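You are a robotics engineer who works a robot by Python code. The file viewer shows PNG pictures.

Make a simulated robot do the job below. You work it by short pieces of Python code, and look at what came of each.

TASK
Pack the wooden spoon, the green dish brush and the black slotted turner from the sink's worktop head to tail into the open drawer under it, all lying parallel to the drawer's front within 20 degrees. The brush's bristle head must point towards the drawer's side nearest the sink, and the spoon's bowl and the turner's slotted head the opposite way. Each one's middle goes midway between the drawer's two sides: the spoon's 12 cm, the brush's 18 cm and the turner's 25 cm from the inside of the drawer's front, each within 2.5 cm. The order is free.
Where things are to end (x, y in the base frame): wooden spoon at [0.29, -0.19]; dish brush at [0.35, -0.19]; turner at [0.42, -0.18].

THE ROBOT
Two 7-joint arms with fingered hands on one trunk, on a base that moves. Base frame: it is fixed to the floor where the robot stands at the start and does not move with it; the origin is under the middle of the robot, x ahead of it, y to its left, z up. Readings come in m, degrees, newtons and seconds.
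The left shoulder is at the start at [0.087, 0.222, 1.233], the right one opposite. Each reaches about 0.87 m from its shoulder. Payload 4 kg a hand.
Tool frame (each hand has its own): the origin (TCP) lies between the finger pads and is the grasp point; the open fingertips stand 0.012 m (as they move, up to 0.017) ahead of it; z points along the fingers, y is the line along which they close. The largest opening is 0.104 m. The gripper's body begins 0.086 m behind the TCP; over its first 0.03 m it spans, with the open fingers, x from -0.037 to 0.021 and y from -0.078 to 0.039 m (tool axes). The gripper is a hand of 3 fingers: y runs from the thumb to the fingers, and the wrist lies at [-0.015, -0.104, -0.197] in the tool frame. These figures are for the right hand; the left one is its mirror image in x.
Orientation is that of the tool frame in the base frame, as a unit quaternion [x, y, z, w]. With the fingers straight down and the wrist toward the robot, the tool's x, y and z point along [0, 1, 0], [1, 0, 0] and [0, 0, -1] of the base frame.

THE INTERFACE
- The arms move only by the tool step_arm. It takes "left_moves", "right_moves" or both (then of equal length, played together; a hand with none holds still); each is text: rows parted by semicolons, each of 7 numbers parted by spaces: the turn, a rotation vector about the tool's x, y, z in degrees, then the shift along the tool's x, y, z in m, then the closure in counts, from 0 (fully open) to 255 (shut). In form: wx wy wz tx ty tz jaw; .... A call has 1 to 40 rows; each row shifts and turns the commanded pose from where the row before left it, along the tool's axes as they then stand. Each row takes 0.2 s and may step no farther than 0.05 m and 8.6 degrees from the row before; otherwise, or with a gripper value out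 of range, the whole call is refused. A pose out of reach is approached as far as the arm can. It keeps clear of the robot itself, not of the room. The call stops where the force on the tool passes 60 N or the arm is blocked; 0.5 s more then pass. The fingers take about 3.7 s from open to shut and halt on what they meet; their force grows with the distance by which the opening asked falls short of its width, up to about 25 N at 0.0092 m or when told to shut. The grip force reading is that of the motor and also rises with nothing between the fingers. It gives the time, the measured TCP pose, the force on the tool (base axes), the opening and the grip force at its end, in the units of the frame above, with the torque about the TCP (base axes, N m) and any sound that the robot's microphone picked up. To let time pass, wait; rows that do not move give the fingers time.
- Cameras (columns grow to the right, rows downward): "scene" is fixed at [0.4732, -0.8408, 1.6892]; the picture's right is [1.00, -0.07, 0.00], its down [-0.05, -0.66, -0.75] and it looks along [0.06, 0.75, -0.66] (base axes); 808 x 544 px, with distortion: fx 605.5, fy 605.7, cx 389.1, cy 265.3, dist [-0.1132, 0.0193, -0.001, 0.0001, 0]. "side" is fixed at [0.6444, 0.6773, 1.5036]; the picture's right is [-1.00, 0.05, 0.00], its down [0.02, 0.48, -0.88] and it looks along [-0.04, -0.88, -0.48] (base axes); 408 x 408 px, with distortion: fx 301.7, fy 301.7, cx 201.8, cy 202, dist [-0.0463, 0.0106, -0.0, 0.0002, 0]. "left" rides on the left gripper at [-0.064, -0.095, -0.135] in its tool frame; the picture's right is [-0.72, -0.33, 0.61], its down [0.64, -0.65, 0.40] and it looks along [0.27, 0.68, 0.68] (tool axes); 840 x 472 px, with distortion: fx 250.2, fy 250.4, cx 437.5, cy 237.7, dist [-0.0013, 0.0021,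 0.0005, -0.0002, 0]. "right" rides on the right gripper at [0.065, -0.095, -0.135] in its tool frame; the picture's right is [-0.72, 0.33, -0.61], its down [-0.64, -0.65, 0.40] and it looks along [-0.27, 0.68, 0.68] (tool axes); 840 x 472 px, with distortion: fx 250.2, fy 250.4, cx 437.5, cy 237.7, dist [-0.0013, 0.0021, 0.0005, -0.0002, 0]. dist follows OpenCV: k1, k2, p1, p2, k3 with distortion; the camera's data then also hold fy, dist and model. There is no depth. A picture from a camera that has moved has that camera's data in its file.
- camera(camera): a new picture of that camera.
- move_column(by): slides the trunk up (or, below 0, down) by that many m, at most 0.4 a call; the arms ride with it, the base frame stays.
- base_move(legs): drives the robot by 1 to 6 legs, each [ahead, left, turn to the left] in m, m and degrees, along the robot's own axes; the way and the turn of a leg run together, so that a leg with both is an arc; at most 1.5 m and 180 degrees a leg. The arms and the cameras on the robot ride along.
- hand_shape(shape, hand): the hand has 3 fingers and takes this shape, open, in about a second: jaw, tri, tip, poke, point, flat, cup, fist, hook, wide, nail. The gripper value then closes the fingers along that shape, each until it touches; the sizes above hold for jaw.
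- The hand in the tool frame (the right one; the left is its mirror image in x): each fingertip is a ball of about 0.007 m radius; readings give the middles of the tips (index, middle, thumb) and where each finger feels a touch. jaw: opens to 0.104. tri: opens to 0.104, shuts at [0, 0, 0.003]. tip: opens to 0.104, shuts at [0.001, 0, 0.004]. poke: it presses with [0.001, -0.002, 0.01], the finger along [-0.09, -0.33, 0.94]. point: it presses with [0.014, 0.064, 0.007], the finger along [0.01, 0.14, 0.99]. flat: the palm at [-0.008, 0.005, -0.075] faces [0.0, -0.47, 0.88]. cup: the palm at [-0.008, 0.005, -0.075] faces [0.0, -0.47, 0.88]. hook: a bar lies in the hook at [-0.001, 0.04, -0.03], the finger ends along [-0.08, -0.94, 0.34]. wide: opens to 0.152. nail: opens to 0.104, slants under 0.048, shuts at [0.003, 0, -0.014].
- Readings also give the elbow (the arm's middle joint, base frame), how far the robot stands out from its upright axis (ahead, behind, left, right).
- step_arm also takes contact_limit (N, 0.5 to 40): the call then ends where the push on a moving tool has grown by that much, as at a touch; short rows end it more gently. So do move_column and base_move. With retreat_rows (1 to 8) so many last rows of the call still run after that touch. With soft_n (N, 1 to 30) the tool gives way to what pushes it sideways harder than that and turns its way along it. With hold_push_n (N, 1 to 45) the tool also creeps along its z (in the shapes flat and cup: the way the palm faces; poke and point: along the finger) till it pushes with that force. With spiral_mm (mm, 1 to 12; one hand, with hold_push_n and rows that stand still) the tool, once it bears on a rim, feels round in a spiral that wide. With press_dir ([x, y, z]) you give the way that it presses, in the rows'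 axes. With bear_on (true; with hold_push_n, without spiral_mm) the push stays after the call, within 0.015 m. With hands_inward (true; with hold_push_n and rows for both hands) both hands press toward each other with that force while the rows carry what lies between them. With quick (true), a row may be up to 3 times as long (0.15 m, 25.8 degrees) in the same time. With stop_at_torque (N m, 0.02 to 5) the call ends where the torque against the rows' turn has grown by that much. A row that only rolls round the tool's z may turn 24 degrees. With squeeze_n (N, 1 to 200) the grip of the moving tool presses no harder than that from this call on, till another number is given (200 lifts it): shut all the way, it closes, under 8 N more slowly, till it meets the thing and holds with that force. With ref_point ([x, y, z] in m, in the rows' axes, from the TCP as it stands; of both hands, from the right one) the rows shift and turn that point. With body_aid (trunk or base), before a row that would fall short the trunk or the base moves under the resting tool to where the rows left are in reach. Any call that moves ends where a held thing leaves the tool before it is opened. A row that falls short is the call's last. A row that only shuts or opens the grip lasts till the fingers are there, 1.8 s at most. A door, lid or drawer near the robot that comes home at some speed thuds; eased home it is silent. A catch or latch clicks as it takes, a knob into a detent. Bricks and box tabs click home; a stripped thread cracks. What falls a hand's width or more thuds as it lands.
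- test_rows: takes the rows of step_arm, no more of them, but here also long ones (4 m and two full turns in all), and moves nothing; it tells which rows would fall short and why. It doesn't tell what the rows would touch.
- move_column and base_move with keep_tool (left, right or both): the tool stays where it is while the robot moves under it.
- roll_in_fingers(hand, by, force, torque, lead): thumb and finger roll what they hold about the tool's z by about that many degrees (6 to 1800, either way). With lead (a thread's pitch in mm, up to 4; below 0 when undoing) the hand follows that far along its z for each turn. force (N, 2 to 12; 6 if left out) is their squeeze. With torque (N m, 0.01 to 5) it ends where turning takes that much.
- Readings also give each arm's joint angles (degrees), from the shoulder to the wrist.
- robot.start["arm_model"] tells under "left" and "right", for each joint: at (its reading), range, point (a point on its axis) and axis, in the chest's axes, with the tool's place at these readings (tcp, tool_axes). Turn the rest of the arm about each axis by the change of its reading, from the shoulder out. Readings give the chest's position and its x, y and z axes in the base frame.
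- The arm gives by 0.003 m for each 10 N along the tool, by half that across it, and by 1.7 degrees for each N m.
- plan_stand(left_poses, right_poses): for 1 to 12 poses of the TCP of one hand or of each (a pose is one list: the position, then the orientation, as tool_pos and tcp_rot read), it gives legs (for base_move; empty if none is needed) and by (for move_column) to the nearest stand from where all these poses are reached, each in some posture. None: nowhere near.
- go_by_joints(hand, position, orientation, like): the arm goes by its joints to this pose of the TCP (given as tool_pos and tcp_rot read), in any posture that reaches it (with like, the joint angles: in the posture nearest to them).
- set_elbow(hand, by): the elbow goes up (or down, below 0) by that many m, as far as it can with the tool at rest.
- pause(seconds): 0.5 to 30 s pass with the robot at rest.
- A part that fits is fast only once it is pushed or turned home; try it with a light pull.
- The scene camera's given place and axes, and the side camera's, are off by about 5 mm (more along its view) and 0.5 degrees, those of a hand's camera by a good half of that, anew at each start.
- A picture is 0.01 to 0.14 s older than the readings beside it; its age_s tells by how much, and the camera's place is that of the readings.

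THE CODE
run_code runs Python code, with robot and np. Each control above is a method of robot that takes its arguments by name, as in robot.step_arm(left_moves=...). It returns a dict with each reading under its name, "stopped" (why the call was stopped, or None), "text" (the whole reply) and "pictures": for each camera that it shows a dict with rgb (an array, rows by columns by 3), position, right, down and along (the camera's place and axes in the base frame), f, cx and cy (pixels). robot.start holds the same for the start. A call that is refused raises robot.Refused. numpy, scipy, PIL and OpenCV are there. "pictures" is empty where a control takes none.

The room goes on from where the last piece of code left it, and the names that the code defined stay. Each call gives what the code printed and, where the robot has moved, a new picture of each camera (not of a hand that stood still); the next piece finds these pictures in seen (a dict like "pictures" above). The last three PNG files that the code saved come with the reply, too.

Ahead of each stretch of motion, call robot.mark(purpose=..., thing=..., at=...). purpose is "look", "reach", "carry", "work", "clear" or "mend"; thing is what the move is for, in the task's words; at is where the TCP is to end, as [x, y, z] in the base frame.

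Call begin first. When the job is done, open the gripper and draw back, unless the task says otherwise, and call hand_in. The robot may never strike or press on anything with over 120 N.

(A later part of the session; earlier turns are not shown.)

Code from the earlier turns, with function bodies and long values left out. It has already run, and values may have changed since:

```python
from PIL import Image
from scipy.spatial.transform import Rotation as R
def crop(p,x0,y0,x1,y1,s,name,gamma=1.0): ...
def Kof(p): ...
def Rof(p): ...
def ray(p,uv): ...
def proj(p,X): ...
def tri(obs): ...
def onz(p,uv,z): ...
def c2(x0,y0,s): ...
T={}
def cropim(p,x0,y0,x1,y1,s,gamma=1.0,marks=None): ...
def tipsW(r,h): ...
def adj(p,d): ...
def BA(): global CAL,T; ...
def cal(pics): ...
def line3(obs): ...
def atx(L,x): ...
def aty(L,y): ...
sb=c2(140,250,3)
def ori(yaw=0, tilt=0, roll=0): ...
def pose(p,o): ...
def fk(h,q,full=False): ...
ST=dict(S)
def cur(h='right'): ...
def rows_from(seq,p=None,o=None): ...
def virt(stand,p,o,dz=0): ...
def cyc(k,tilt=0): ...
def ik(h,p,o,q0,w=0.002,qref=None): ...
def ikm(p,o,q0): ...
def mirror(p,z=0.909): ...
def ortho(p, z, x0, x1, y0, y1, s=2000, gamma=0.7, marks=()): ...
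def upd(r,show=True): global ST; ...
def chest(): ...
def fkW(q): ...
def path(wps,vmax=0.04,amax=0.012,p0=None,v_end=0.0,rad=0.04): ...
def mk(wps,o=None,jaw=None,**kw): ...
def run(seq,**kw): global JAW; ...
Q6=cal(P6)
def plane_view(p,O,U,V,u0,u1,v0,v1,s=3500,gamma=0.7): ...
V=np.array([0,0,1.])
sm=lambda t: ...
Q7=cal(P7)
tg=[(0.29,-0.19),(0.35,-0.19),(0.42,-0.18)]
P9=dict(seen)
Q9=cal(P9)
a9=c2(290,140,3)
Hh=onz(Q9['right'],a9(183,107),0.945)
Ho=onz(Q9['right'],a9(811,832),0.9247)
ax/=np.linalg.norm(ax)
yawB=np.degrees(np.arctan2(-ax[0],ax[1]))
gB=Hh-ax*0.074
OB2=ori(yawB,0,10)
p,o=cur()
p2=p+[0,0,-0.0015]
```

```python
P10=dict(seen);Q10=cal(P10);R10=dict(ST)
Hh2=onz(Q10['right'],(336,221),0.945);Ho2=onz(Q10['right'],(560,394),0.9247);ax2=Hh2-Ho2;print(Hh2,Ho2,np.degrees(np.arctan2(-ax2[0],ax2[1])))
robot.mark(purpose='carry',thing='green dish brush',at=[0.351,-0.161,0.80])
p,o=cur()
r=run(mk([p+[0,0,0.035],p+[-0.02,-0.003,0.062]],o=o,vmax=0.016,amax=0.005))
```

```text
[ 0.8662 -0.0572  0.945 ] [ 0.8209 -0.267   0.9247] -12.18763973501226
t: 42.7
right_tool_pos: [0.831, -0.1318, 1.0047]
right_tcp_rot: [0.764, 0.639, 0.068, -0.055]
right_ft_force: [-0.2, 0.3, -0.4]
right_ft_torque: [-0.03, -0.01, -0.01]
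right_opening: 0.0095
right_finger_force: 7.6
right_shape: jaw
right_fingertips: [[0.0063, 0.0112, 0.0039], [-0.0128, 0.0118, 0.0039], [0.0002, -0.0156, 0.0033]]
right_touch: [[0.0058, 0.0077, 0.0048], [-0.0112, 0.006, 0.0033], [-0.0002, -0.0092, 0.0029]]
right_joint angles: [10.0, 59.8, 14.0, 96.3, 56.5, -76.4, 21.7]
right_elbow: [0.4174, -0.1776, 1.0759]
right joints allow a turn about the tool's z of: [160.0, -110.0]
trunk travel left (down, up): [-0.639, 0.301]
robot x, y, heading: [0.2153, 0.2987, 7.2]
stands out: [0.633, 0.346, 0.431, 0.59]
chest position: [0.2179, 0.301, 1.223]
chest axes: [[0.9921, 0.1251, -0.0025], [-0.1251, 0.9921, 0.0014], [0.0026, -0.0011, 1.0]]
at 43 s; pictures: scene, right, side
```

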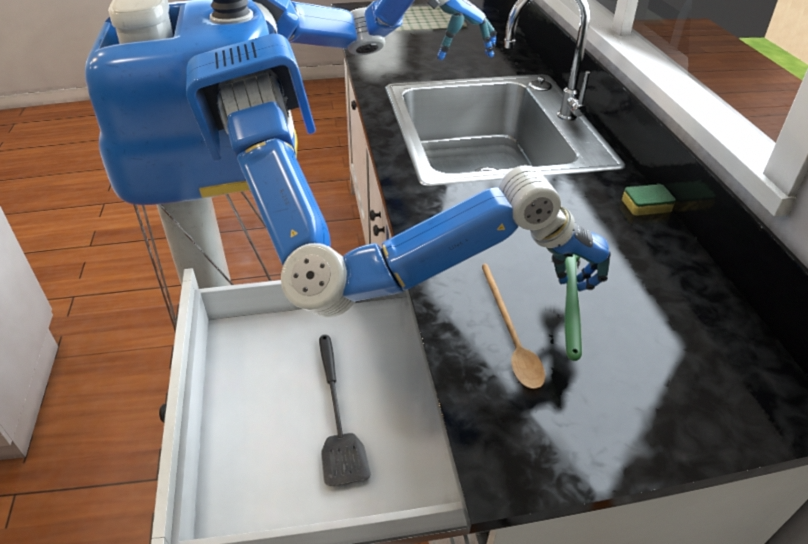

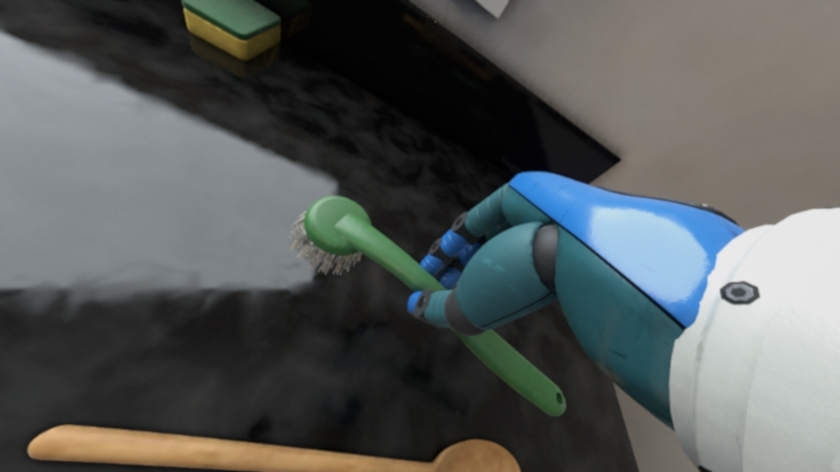

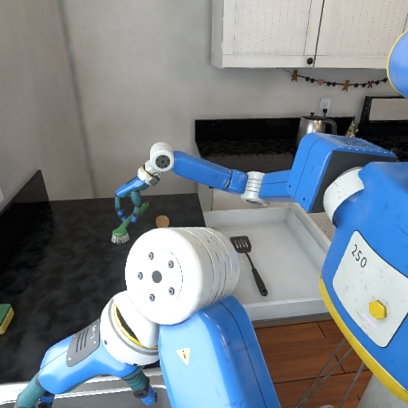

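```python
OB3=ori(6.8,0,10);dB=np.array([0.351,-0.159,0.799])
seq=mk([[0.72,-0.15,1.012],[0.49,-0.17,0.995],[0.365,-0.162,0.92],[0.351,-0.159,0.835]],o=OB3,vmax=0.033,amax=0.006,rad=0.08)
tr=robot.test_rows(right_moves=rows_from(seq+[(dB-[0,0,0.005],OB3,255)]))['text'];print(len(seq),tr)
if tr.startswith('every'):
    robot.mark(purpose='carry',thing='green dish brush',at=dB.tolist())
    r=run(seq)
```

```text
23 every row is in reach
right fingertips at the last pose, as now bent (base frame): [[0.363, -0.151, 0.791], [0.366, -0.168, 0.788], [0.337, -0.16, 0.791]]
t: 47.6
right_tool_pos: [0.3523, -0.1594, 0.835]
right_tcp_rot: [0.662, 0.745, 0.057, -0.066]
right_ft_force: [0.1, -0.6, -0.4]
right_ft_torque: [0.0, 0.0, -0.04]
right_opening: 0.0099
right_finger_force: 7.5
right_shape: jaw
right_fingertips: [[0.0063, 0.0112, 0.0039], [-0.0106, 0.0108, 0.005], [0.0002, -0.0156, 0.0033]]
right_touch: [[0.0067, 0.0074, 0.0039], [-0.0112, 0.0057, 0.0038], [-0.0005, -0.0098, 0.0033]]
right_joint angles: [-51.0, 4.5, 58.3, 120.1, 81.5, -82.4, -53.7]
right_elbow: [0.0642, 0.0414, 1.015]
right joints allow a turn about the tool's z of: [30.0, -170.0]
trunk travel left (down, up): [-0.639, 0.301]
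robot x, y, heading: [0.2153, 0.2986, 7.2]
stands out: [0.633, 0.346, 0.432, 0.578]
chest position: [0.2168, 0.3026, 1.2232]
chest axes: [[0.9921, 0.1251, -0.0012], [-0.1251, 0.9921, 0.0007], [0.0012, -0.0006, 1.0]]
at 48 s; pictures: scene, right, side
```

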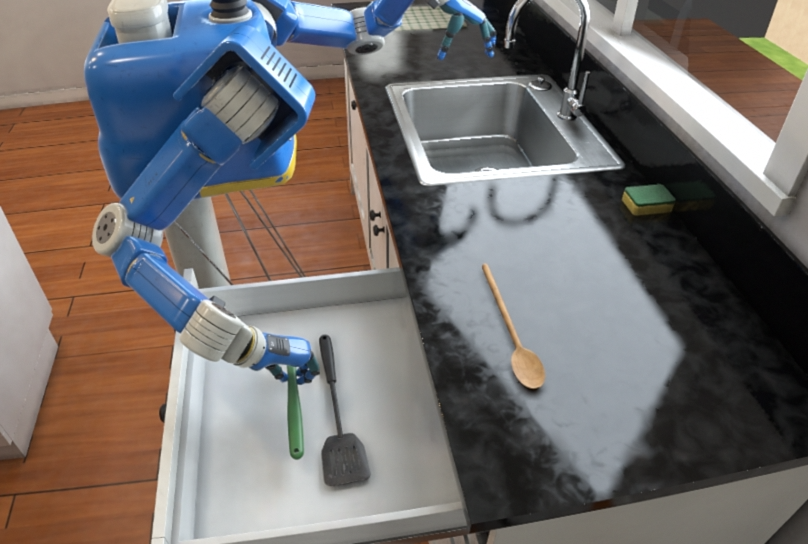

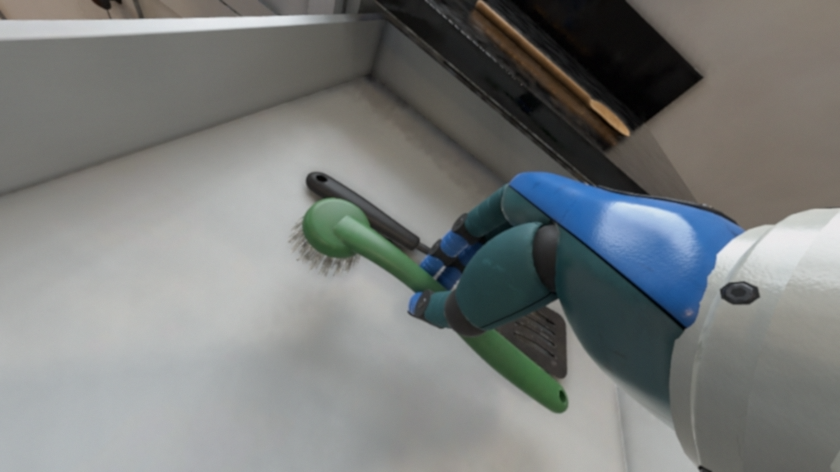

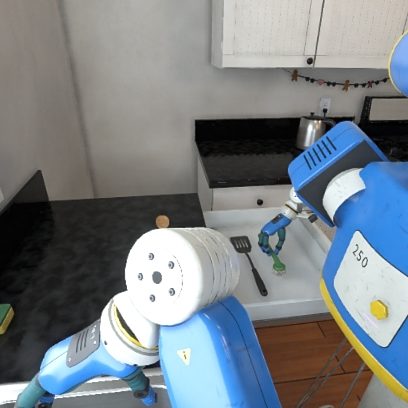

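```python
P11=dict(seen)
r=run(mk([[0.351,-0.159,0.7985]],o=OB3,vmax=0.005,amax=0.0015),contact_limit=2.0)
```

```text
t: 50.5
right_tool_pos: [0.3499, -0.1583, 0.8002]
right_tcp_rot: [0.662, 0.745, 0.056, -0.067]
right_ft_force: [0.1, -0.1, 0.2]
right_ft_torque: [0.0, 0.02, -0.01]
right_opening: 0.0105
right_finger_force: 7.5
right_shape: jaw
right_fingertips: [[0.0063, 0.0112, 0.0039], [-0.0106, 0.0108, 0.005], [0.001, -0.0154, 0.0038]]
right_touch: [[0.0057, 0.0071, 0.0039], [-0.0109, 0.0061, 0.0046], [0.0002, -0.01, 0.0026]]
right_joint angles: [-49.6, 3.3, 55.8, 115.7, 79.2, -80.0, -58.0]
right_elbow: [0.0685, 0.0456, 1.0087]
right joints allow a turn about the tool's z of: [30.0, -170.0]
trunk travel left (down, up): [-0.639, 0.301]
robot x, y, heading: [0.2153, 0.2987, 7.2]
stands out: [0.633, 0.346, 0.432, 0.577]
chest position: [0.2166, 0.3029, 1.2232]
chest axes: [[0.9921, 0.1251, -0.001], [-0.1251, 0.9921, 0.0004], [0.0011, -0.0003, 1.0]]
stopped in row 11 (right hand): the force on the tool changed by as much as was asked; the commanded pose now lies on the row's line, as far along as the tool got
at 50 s; pictures: scene, right, side
```

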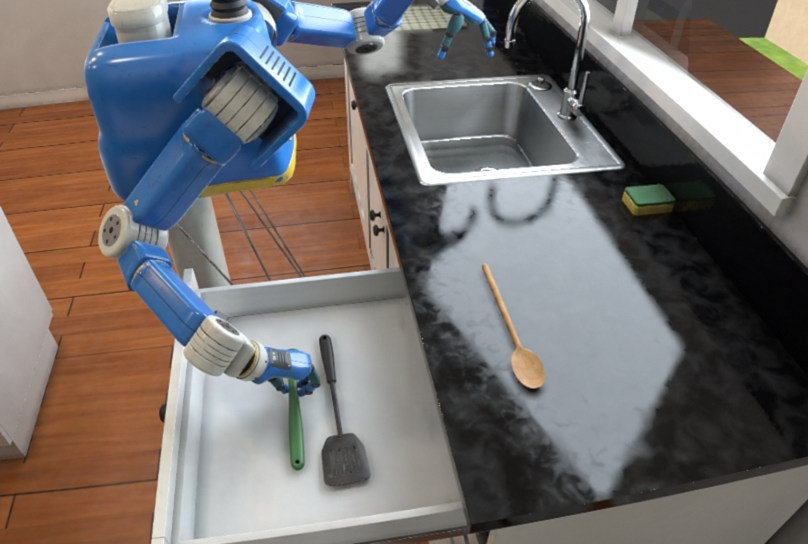

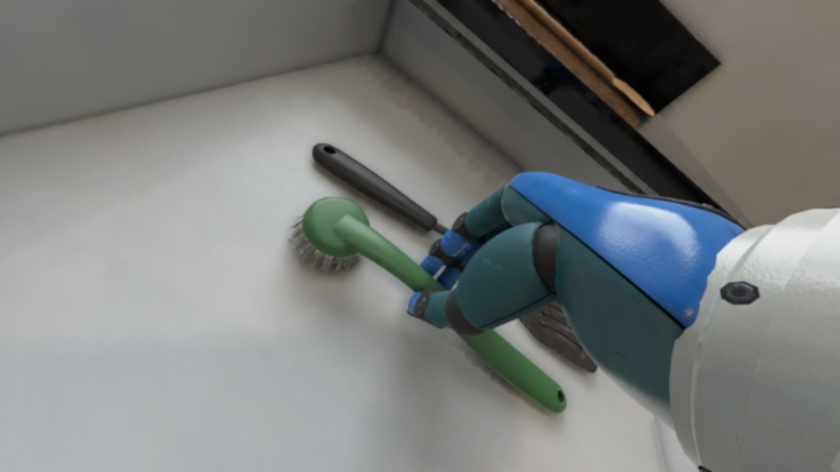

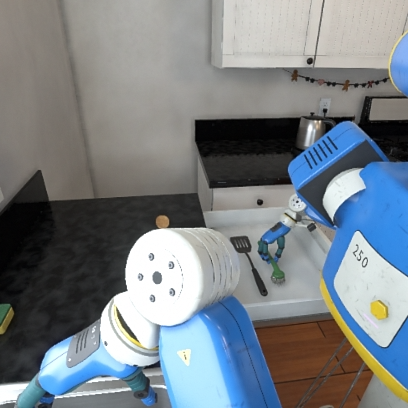

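```python
OS=ori(4.6);gS=np.array([0.7332,-0.153,0.9235])
p,o=cur()
Pp=path([[0.350,-0.166,0.875],[0.43,-0.17,0.965],[0.60,-0.16,0.995],gS+[0,0,0.07],gS+[0,0,0.028]],vmax=0.04,amax=0.009,rad=0.06)
n=len(Pp);dv=(o.inv()*OS).as_rotvec()
seq=[(Pp[i],o*R.from_rotvec(dv*sm((i-2)/(n-6))),170) for i in range(n)]
tr=robot.test_rows(right_moves=rows_from(seq))['text'];print(n,tr)
if tr.startswith('every'):
    robot.mark(purpose='clear',thing='green dish brush',at=p.tolist())
    r=run([(p,o,170)])
    robot.mark(purpose='reach',thing='wooden spoon',at=gS.tolist())
    r=run(seq)
P12=r['pictures'];Q12=cal(P12)
```

```text
18 every row is in reach
right fingertips at the last pose, as now bent (base frame): [[0.745, -0.145, 0.949], [0.745, -0.162, 0.949], [0.719, -0.152, 0.95]]
t: 52.2
right_tool_pos: [0.35, -0.1588, 0.7996]
right_tcp_rot: [0.663, 0.744, 0.056, -0.066]
right_ft_force: [0.0, 0.5, -0.3]
right_mean force: [0.19, -0.08, 0.25]
right_ft_torque: [0.0, 0.02, 0.0]
right_opening: 0.033
right_finger_force: 0.1
right_shape: jaw
right_fingertips: [[0.0059, 0.0239, 0.0038], [-0.0106, 0.0252, 0.0047], [-0.0006, -0.0252, 0.003]]
right_joint angles: [-49.4, 3.4, 55.7, 115.7, 79.1, -79.9, -57.9]
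right_elbow: [0.0723, 0.0438, 1.0058]
right joints allow a turn about the tool's z of: [30.0, -170.0]
trunk travel left (down, up): [-0.639, 0.301]
robot x, y, heading: [0.2153, 0.2987, 7.2]
stands out: [0.633, 0.346, 0.432, 0.577]
chest position: [0.2166, 0.3028, 1.2232]
chest axes: [[0.9921, 0.1251, -0.001], [-0.1251, 0.9921, 0.0005], [0.0011, -0.0004, 1.0]]
t: 56.9
right_tool_pos: [0.7338, -0.15, 0.9534]
right_tcp_rot: [0.676, 0.737, 0.001, 0.0]
right_ft_force: [-0.7, 0.0, 0.8]
right_ft_torque: [0.03, 0.01, 0.0]
right_opening: 0.033
right_finger_force: 0.1
right_shape: jaw
right_fingertips: [[0.0059, 0.0239, 0.0038], [-0.0106, 0.0252, 0.0047], [-0.0006, -0.0252, 0.003]]
right_joint angles: [-9.6, 53.0, 26.1, 109.3, 57.6, -75.8, 0.6]
right_elbow: [0.3289, -0.1779, 1.0388]
right joints allow a turn about the tool's z of: [80.0, -180.0]
trunk travel left (down, up): [-0.639, 0.301]
robot x, y, heading: [0.2153, 0.2986, 7.2]
stands out: [0.633, 0.346, 0.432, 0.583]
chest position: [0.2175, 0.3015, 1.2243]
chest axes: [[0.9921, 0.1251, -0.0021], [-0.1251, 0.9921, 0.0013], [0.0023, -0.001, 1.0]]
at 57 s; pictures: scene, right, side
```

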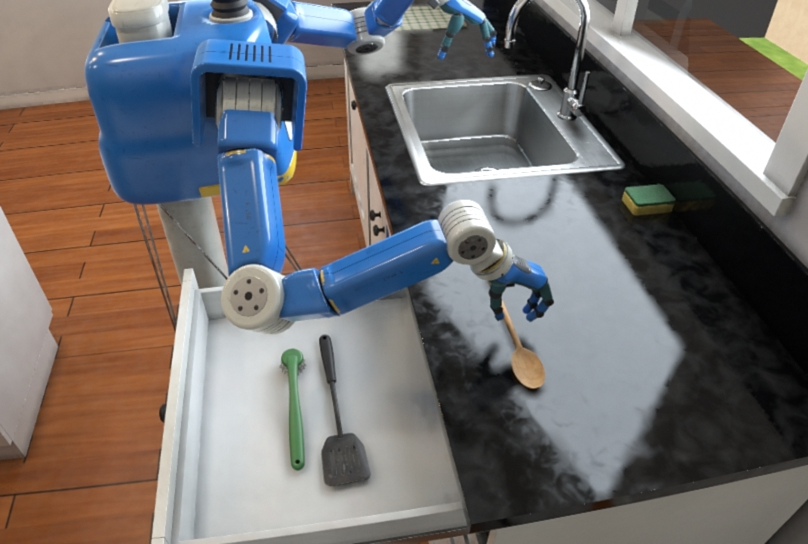

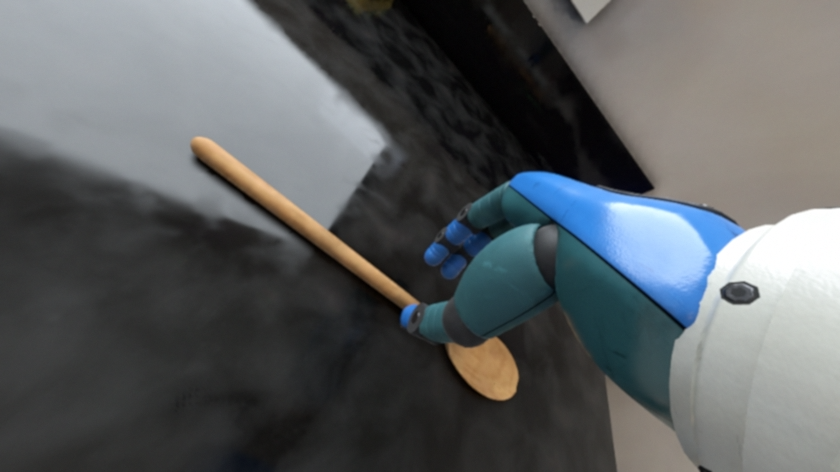

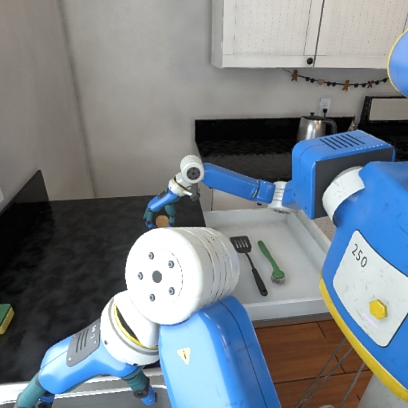

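```python
P12=dict(seen);Q12=cal(P12);Q11=cal(P11)
ks=(T['spoon_neck'][0]-T['spoon_end'][0])/(T['spoon_end'][1]-T['spoon_neck'][1]);Os=np.array([T['spoon_end'][0]+ks*T['spoon_end'][1],0,0]);Us=np.array([ks,-1,0])
Image.fromarray(np.vstack([plane_view(p,Os,Us,V,-0.03,0.30,0.895,0.945,3300) for p in (Q6['right'],Q11['right'],Q12['right'])])).save('a.png')
Image.fromarray(np.hstack([ortho(p,0.9195,0.69,0.78,-0.30,0.03,3000,0.7,[gS]) for p in (Q12['right'],Q12['scene'],Q7['right'])])).save('b.png')
Image.fromarray(ortho(Q12['scene'],0.777,0.14,0.60,-0.48,0.12,1600,1.0,tg)).save('c.png')
```

```text
at 57 s; pictures: a.png, b.png, c.png
```

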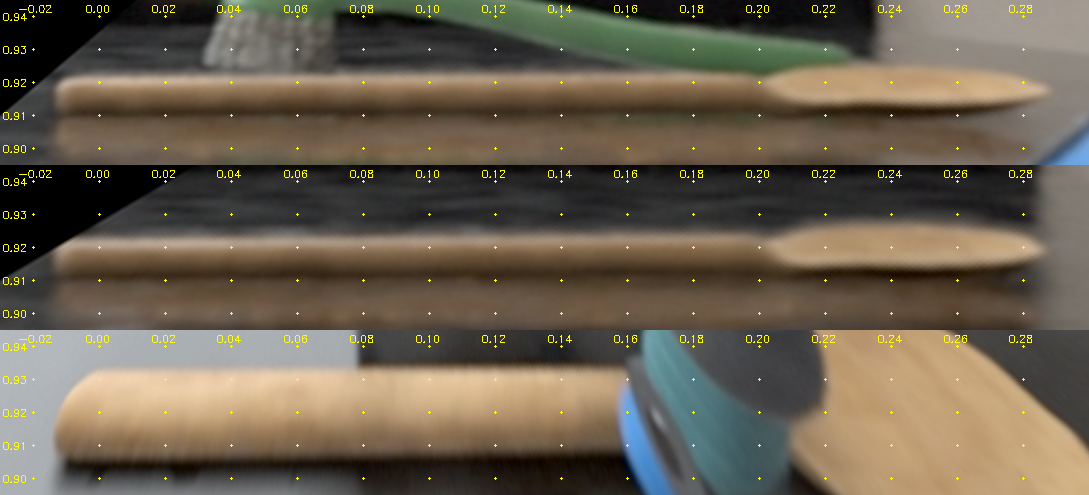

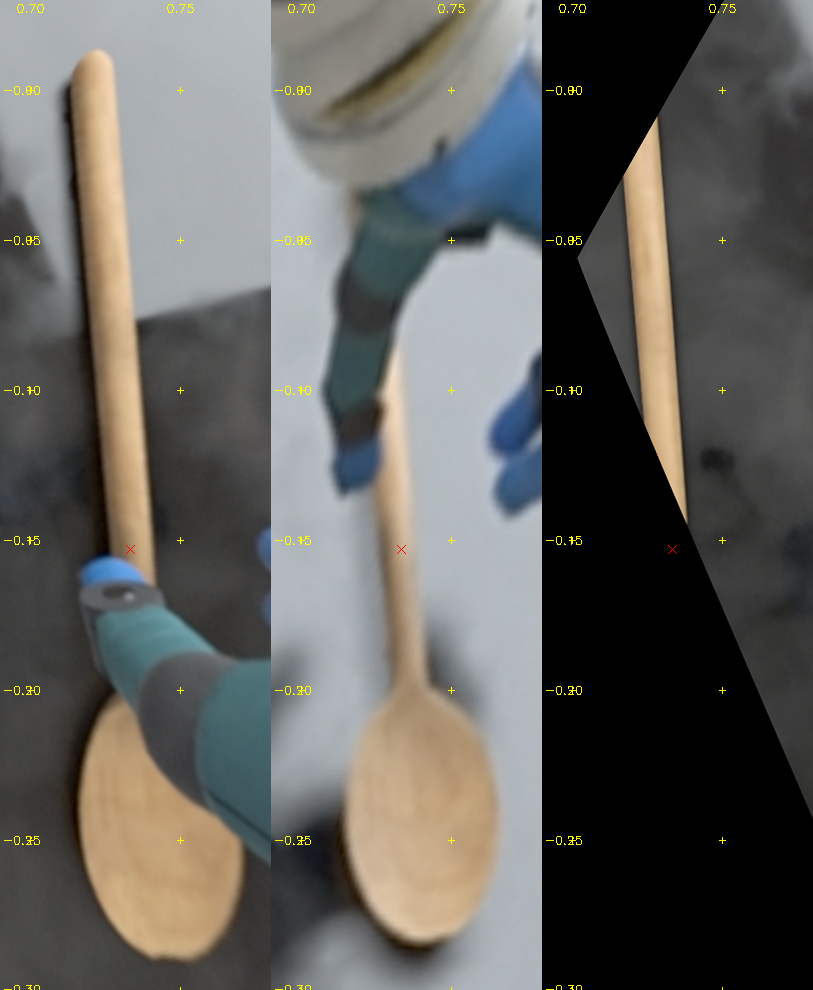

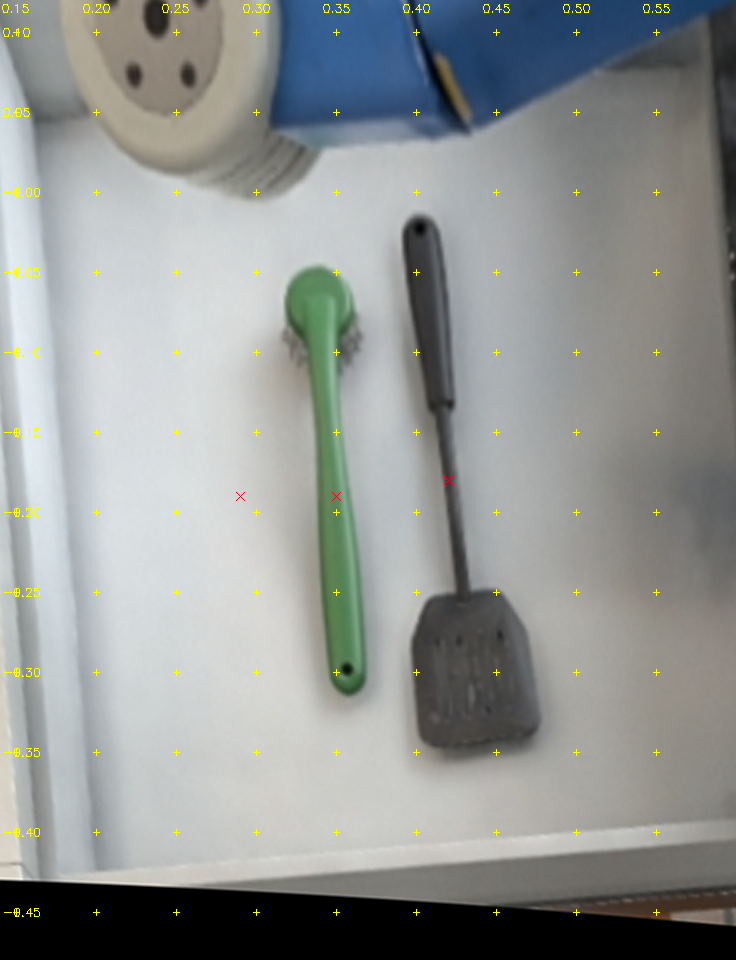

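```python
robot.mark(purpose='reach',thing='wooden spoon',at=gS.tolist())
r=run(mk([[0.7336,-0.153,0.9225]],o=OS,jaw=185,vmax=0.005,amax=0.002),contact_limit=2.5)
```

```text
t: 59.0
right_tool_pos: [0.734, -0.1538, 0.923]
right_tcp_rot: [0.676, 0.737, 0.001, 0.0]
right_ft_force: [-0.3, -0.4, -0.1]
right_ft_torque: [0.01, 0.03, 0.01]
right_opening: 0.0288
right_finger_force: 0.0
right_shape: jaw
right_fingertips: [[0.0056, 0.0214, 0.0031], [-0.0112, 0.0215, 0.0039], [-0.0009, -0.0225, 0.0024]]
right_joint angles: [-10.5, 50.9, 24.3, 107.3, 55.9, -72.3, -1.6]
right_elbow: [0.3184, -0.1698, 1.0341]
right joints allow a turn about the tool's z of: [80.0, -180.0]
trunk travel left (down, up): [-0.639, 0.301]
robot x, y, heading: [0.2153, 0.2986, 7.2]
stands out: [0.633, 0.346, 0.432, 0.579]
chest position: [0.2175, 0.3015, 1.2243]
chest axes: [[0.9921, 0.1251, -0.0021], [-0.1251, 0.9921, 0.0013], [0.0022, -0.001, 1.0]]
at 59 s; pictures: scene, right, side
```

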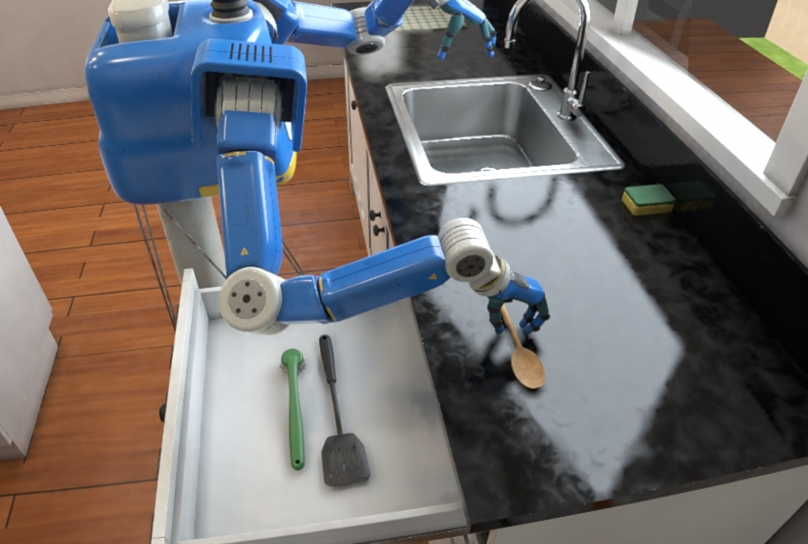

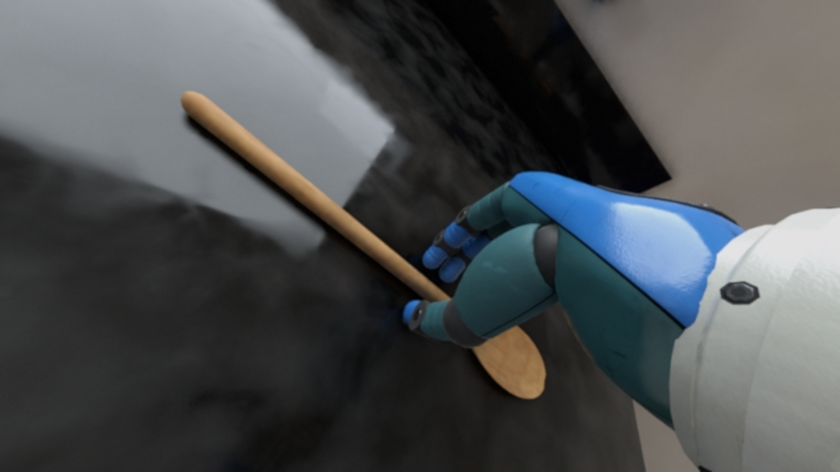

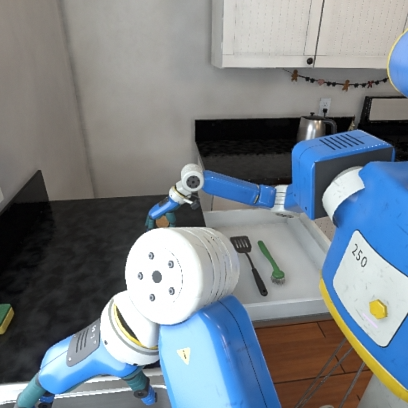

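```python
p,o=cur();p2=p+[0,0,-0.0012]
r=run([(p2,o,195),(p2,o,255),(p2,o,255)],squeeze_n=7.5)
```

```text
t: 60.8
right_tool_pos: [0.7343, -0.1532, 0.9226]
right_tcp_rot: [0.676, 0.737, 0.001, 0.0]
right_ft_force: [0.5, 1.1, 2.0]
right_mean force: [0.54, 0.24, 1.69]
right_ft_torque: [0.02, 0.0, -0.05]
right_opening: 0.0062
right_finger_force: 8.2
right_shape: jaw
right_fingertips: [[0.0057, 0.0073, 0.0046], [-0.0112, 0.0076, 0.0038], [0.0, -0.0141, 0.0037]]
right_touch: [[0.0058, 0.0028, 0.0057], [-0.0103, 0.0032, 0.0048], [0.0009, -0.0083, 0.0034]]
right_joint angles: [-10.5, 50.8, 24.2, 107.2, 55.9, -72.2, -1.6]
right_elbow: [0.3184, -0.1698, 1.0341]
right joints allow a turn about the tool's z of: [80.0, -180.0]
trunk travel left (down, up): [-0.639, 0.301]
robot x, y, heading: [0.2153, 0.2987, 7.2]
stands out: [0.633, 0.346, 0.432, 0.579]
chest position: [0.2172, 0.302, 1.2243]
chest axes: [[0.9921, 0.1251, -0.0019], [-0.1251, 0.9921, 0.0008], [0.0019, -0.0006, 1.0]]
at 61 s; pictures: scene, right, side
```

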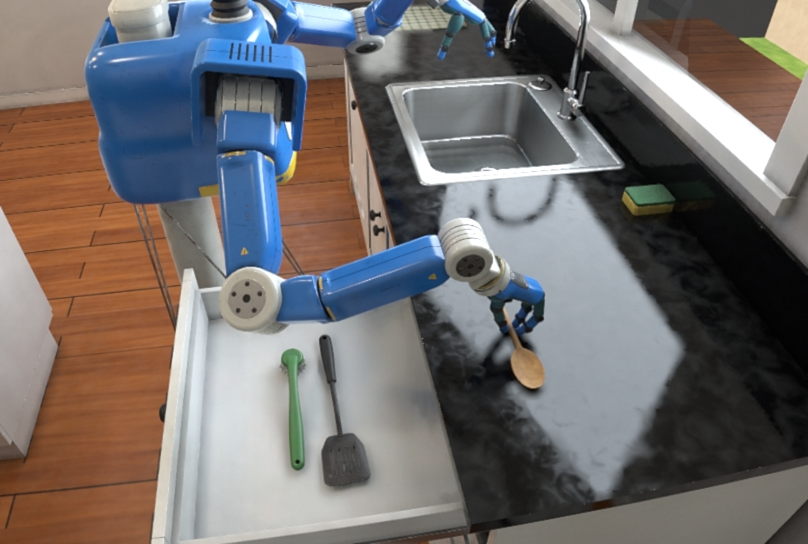

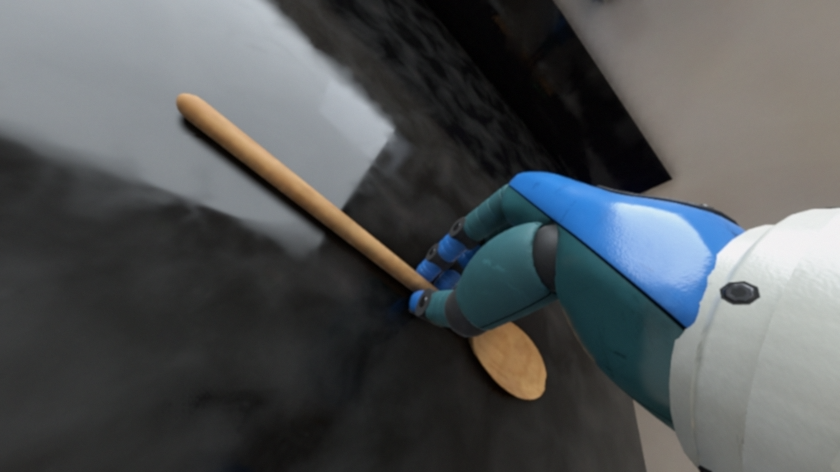

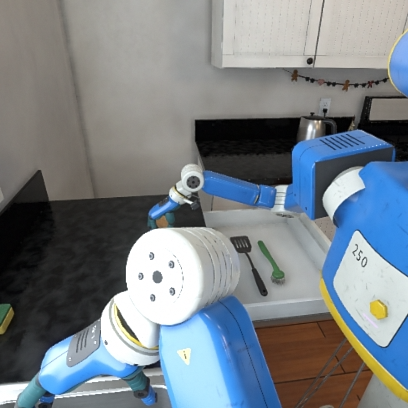

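```python
dS=np.array([0.295,-0.209,0.779])
robot.mark(purpose='carry',thing='wooden spoon',at=dS.tolist())
p,o=cur()
r=run(mk([p+[0,0,0.03],p+[-0.02,-0.004,0.055]],o=OS,vmax=0.014,amax=0.005))
```

```text
t: 62.8
right_tool_pos: [0.7122, -0.1571, 0.9753]
right_tcp_rot: [0.68, 0.733, -0.003, 0.002]
right_ft_force: [-0.5, 0.4, -1.7]
right_ft_torque: [0.01, 0.01, 0.01]
right_opening: 0.0061
right_finger_force: 7.5
right_shape: jaw
right_fingertips: [[0.0046, 0.0069, 0.0039], [-0.0112, 0.0076, 0.0038], [0.0, -0.0141, 0.0037]]
right_touch: [[0.0054, 0.0019, 0.0048], [-0.0112, 0.0034, 0.0052], [-0.0001, -0.0089, 0.0044]]
right_joint angles: [-12.5, 53.7, 31.3, 112.9, 59.7, -79.2, 1.1]
right_elbow: [0.311, -0.1821, 1.0476]
right joints allow a turn about the tool's z of: [150.0, -180.0]
trunk travel left (down, up): [-0.639, 0.301]
robot x, y, heading: [0.2153, 0.2987, 7.2]
stands out: [0.633, 0.346, 0.432, 0.586]
chest position: [0.2177, 0.3014, 1.2225]
chest axes: [[0.9921, 0.1251, -0.0021], [-0.1251, 0.9921, 0.0014], [0.0022, -0.0011, 1.0]]
at 63 s; pictures: scene, right, side
```

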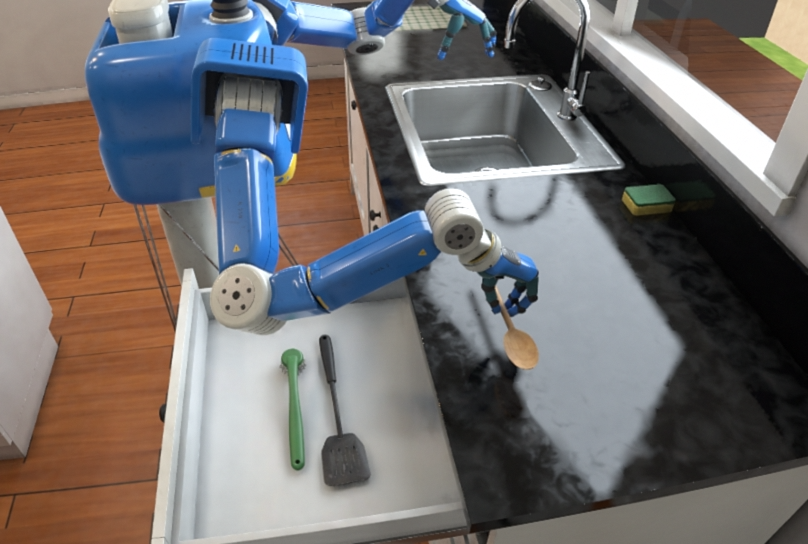

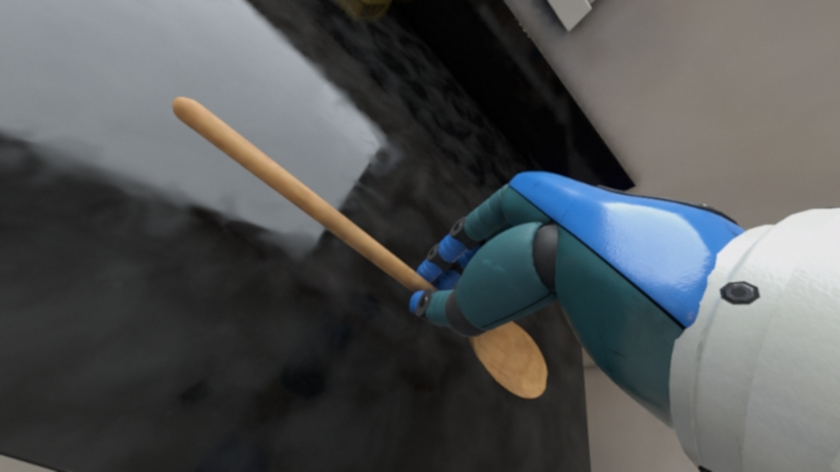

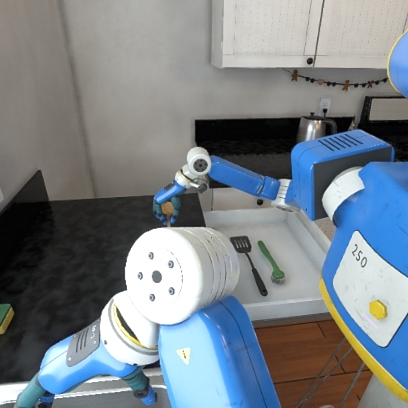

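```python
OS2=ori(4.5)
seq=mk([[0.60,-0.18,0.98],[0.40,-0.205,0.945],[0.298,-0.209,0.88],[0.295,-0.209,0.82]],o=OS2,vmax=0.032,amax=0.006,rad=0.08)
tr=robot.test_rows(right_moves=rows_from(seq+[(dS-[0,0,0.004],OS2,255)]))['text'];print(len(seq),tr)
if tr.startswith('every'):
    robot.mark(purpose='carry',thing='wooden spoon',at=dS.tolist())
    r=run(seq)
```

```text
21 every row is in reach
right fingertips at the last pose, as now bent (base frame): [[0.304, -0.203, 0.77], [0.306, -0.218, 0.77], [0.283, -0.209, 0.771]]
t: 67.8
right_tool_pos: [0.296, -0.2071, 0.8195]
right_tcp_rot: [0.68, 0.733, 0.002, 0.001]
right_ft_force: [0.5, -0.2, -0.2]
right_ft_torque: [0.0, 0.0, -0.03]
right_opening: 0.0058
right_finger_force: 6.7
right_shape: jaw
right_fingertips: [[0.0053, 0.0074, 0.0045], [-0.0112, 0.0076, 0.0038], [0.0, -0.0141, 0.0037]]
right_touch: [[0.0065, 0.0031, 0.0051], [-0.0112, 0.0026, 0.0041], [0.0002, -0.0082, 0.0039]]
right_joint angles: [-53.3, 1.0, 63.3, 114.1, 81.9, -77.3, -68.0]
right_elbow: [0.0504, 0.0605, 1.0214]
right joints allow a turn about the tool's z of: [20.0, -160.0]
trunk travel left (down, up): [-0.639, 0.301]
robot x, y, heading: [0.2153, 0.2987, 7.2]
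stands out: [0.633, 0.346, 0.432, 0.576]
chest position: [0.2164, 0.3029, 1.2241]
chest axes: [[0.9921, 0.1251, -0.0009], [-0.1251, 0.9921, 0.0005], [0.001, -0.0004, 1.0]]
at 68 s; pictures: scene, right, side
```

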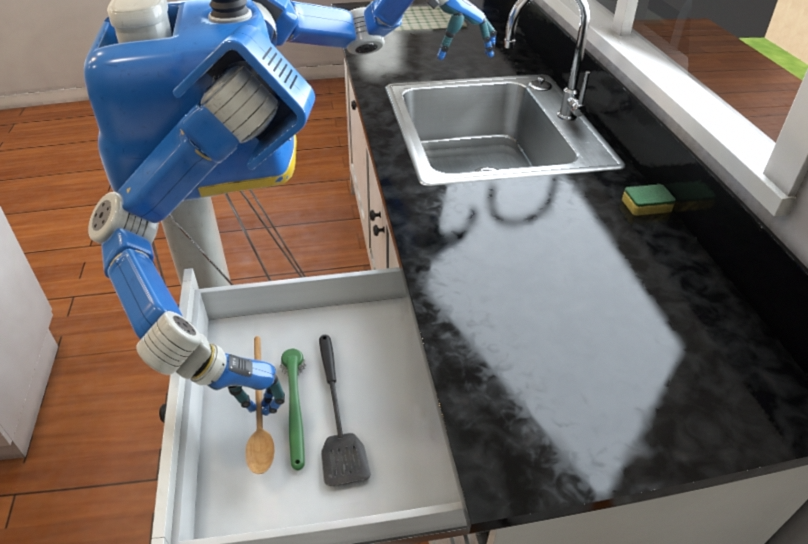

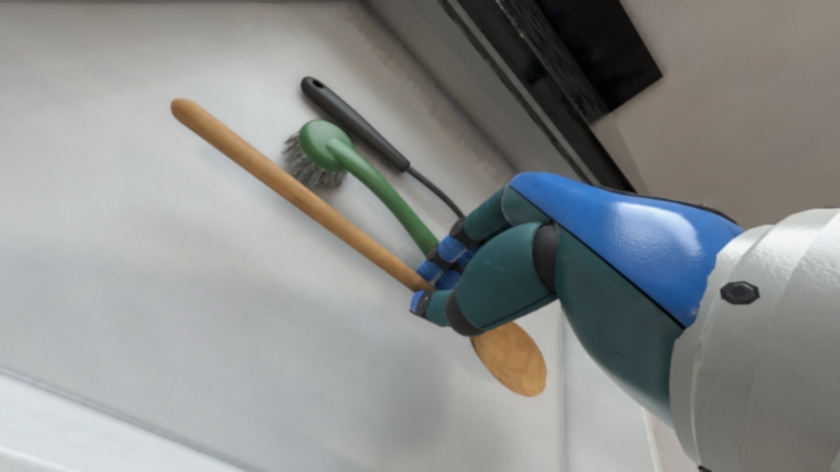

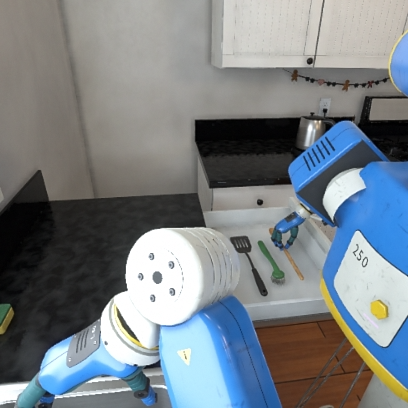

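```python
P13=dict(seen)
r=run(mk([[0.296,-0.209,0.7795]],o=OS2,vmax=0.005,amax=0.0015),contact_limit=2.0)
```

```text
t: 70.8
right_tool_pos: [0.2972, -0.2098, 0.7792]
right_tcp_rot: [0.678, 0.736, 0.001, 0.0]
right_ft_force: [-0.8, -0.2, 0.7]
right_ft_torque: [0.0, -0.01, 0.0]
right_opening: 0.0058
right_finger_force: 6.9
right_shape: jaw
right_fingertips: [[0.0053, 0.0074, 0.0045], [-0.0112, 0.0076, 0.0038], [0.0, -0.0141, 0.0037]]
right_touch: [[0.0055, 0.0024, 0.0042], [-0.011, 0.0034, 0.0041], [-0.0002, -0.0079, 0.0038]]
right_joint angles: [-50.2, 0.6, 61.5, 108.5, 79.4, -75.4, -72.8]
right_elbow: [0.066, 0.0631, 1.0071]
right joints allow a turn about the tool's z of: [20.0, -310.0]
trunk travel left (down, up): [-0.639, 0.301]
robot x, y, heading: [0.2153, 0.2987, 7.2]
stands out: [0.633, 0.346, 0.432, 0.577]
chest position: [0.2164, 0.303, 1.2237]
chest axes: [[0.9921, 0.1251, -0.0009], [-0.1251, 0.9921, 0.0005], [0.001, -0.0004, 1.0]]
at 71 s; pictures: scene, right, side
```

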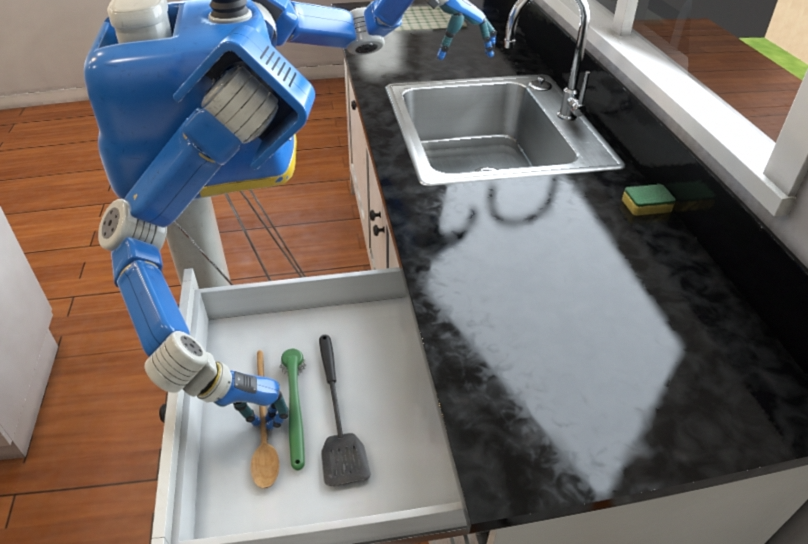

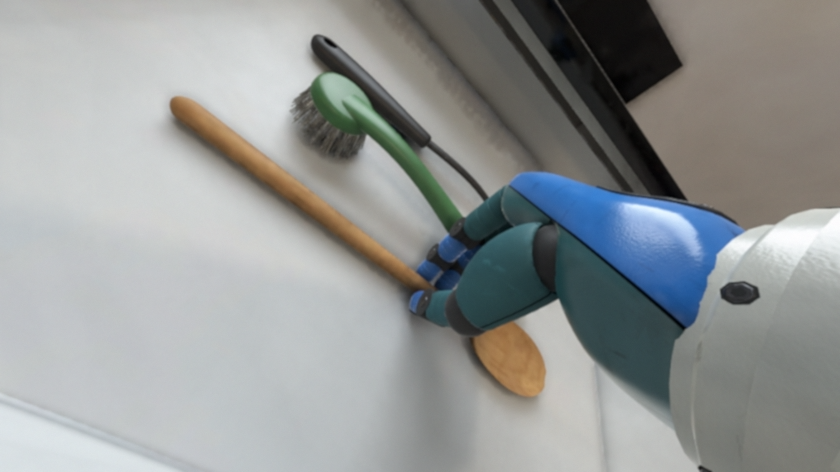

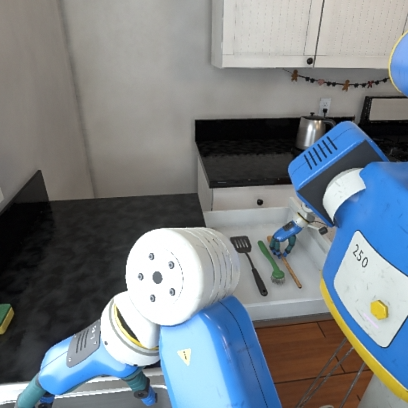

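```python
p,o=cur()
end=np.array([0.50,-0.23,1.03])
Pp=path([p+[0,0,0.09],[0.39,-0.225,0.97],end],vmax=0.03,amax=0.007,rad=0.05)
seq=[(q_,o,198 if q_[2]<0.835 else 0) for q_ in Pp]
tr=robot.test_rows(right_moves=rows_from(seq))['text'];print(len(seq),tr)
if tr.startswith('every'):
    robot.mark(purpose='clear',thing='wooden spoon',at=end.tolist())
    r=run([(p,o,198)]+seq)
```

```text
16 every row is in reach
right fingertips at the last pose, as now bent (base frame): [[0.506, -0.223, 1.026], [0.509, -0.24, 1.026], [0.486, -0.231, 1.027]]
t: 75.7
right_tool_pos: [0.4994, -0.2294, 1.0296]
right_tcp_rot: [0.678, 0.736, 0.001, 0.0]
right_ft_force: [0.3, 0.3, -0.4]
right_ft_torque: [0.04, -0.01, -0.02]
right_opening: 0.0961
right_finger_force: 0.0
right_shape: jaw
right_fingertips: [[0.006, 0.0573, 0.003], [-0.0111, 0.06, 0.0045], [-0.0002, -0.059, 0.0019]]
right_joint angles: [-41.5, 39.6, 69.7, 123.9, 83.4, -88.5, -19.1]
right_elbow: [0.1443, -0.1392, 1.0608]
right joints allow a turn about the tool's z of: [160.0, -170.0]
trunk travel left (down, up): [-0.639, 0.301]
robot x, y, heading: [0.2153, 0.2987, 7.2]
stands out: [0.633, 0.346, 0.431, 0.624]
chest position: [0.2179, 0.301, 1.2224]
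chest axes: [[0.9921, 0.1251, -0.0014], [-0.1251, 0.9921, 0.0012], [0.0016, -0.0011, 1.0]]
at 76 s; pictures: scene, right, side
```

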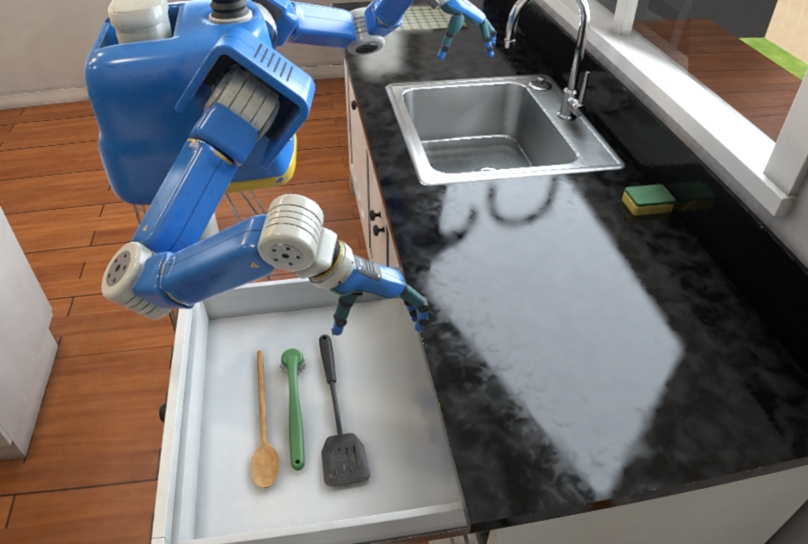

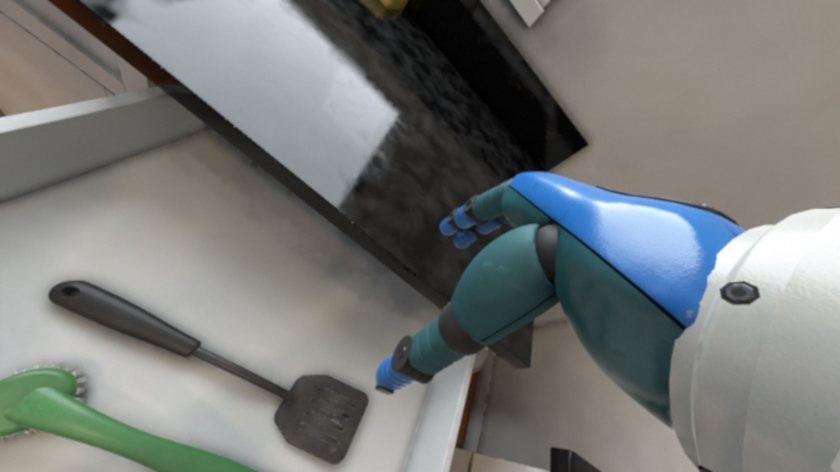

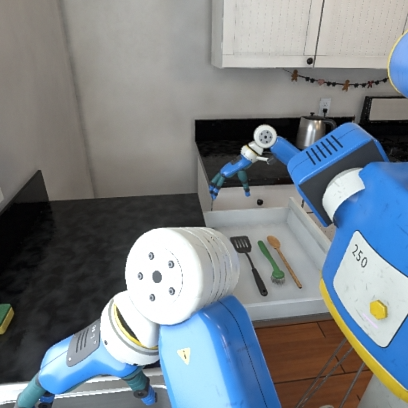

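```python
P14=dict(seen);Q14=cal(P14);q=Q14['scene']
Image.fromarray(ortho(q,0.776,0.14,0.60,-0.48,0.12,1600,1.0,tg)).save('a.png')
FL=onz(q,sb(207,209),0.768);FR=onz(q,sb(163,862),0.768)
v=(FL-FR)[:2];v/=np.linalg.norm(v);u=np.array([v[1],-v[0]]);RW=onz(q,sb(165,866),0.845)
midv=(FL[:2]@v+RW[:2]@v)/2;print('front yaw',np.degrees(np.arctan2(-v[0],v[1])),'width',FL[:2]@v-RW[:2]@v)
for nm,a_,za,b_,zb in [('spoon',(259.5,350.5),0.776,(264,488),0.776),('brush',(291.5,348.5),0.80,(298,470),0.774),('turner',(324.5,334.5),0.778,(348,484.5),0.777)]:
    A_=onz(q,a_,za)[:2];B_=onz(q,b_,zb)[:2];m=(A_+B_)/2;d=A_-B_
    print(nm,m,'from front',round((m-FL[:2])@u,3),'off middle',round(m@v-midv,3),'angle',round(np.degrees(np.arctan2(d@u,d@v)),1))
```

```text
front yaw 4.767094672136957 width 0.5121323345887971
spoon [ 0.2892 -0.1952] from front 0.11 off middle -0.003 angle -0.8
brush [ 0.3497 -0.1901] from front 0.171 off middle -0.003 angle 0.8
turner [ 0.4218 -0.1813] from front 0.243 off middle -0.0 angle -1.7
at 76 s; pictures: a.png
```

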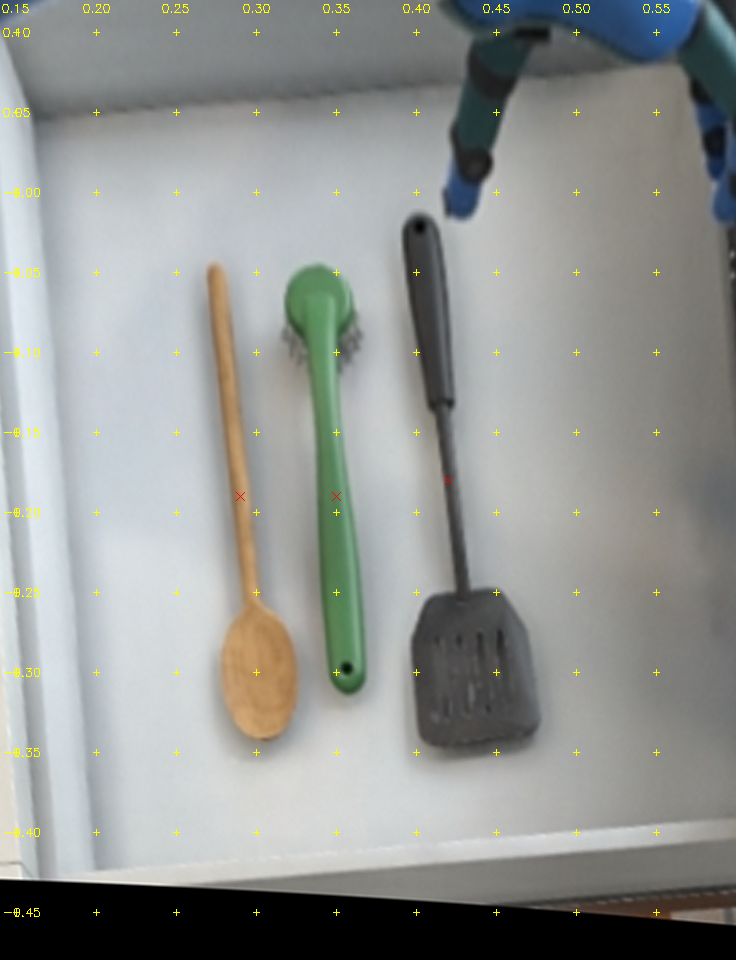

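Request:
hand_in()

```text
Handed in.
```

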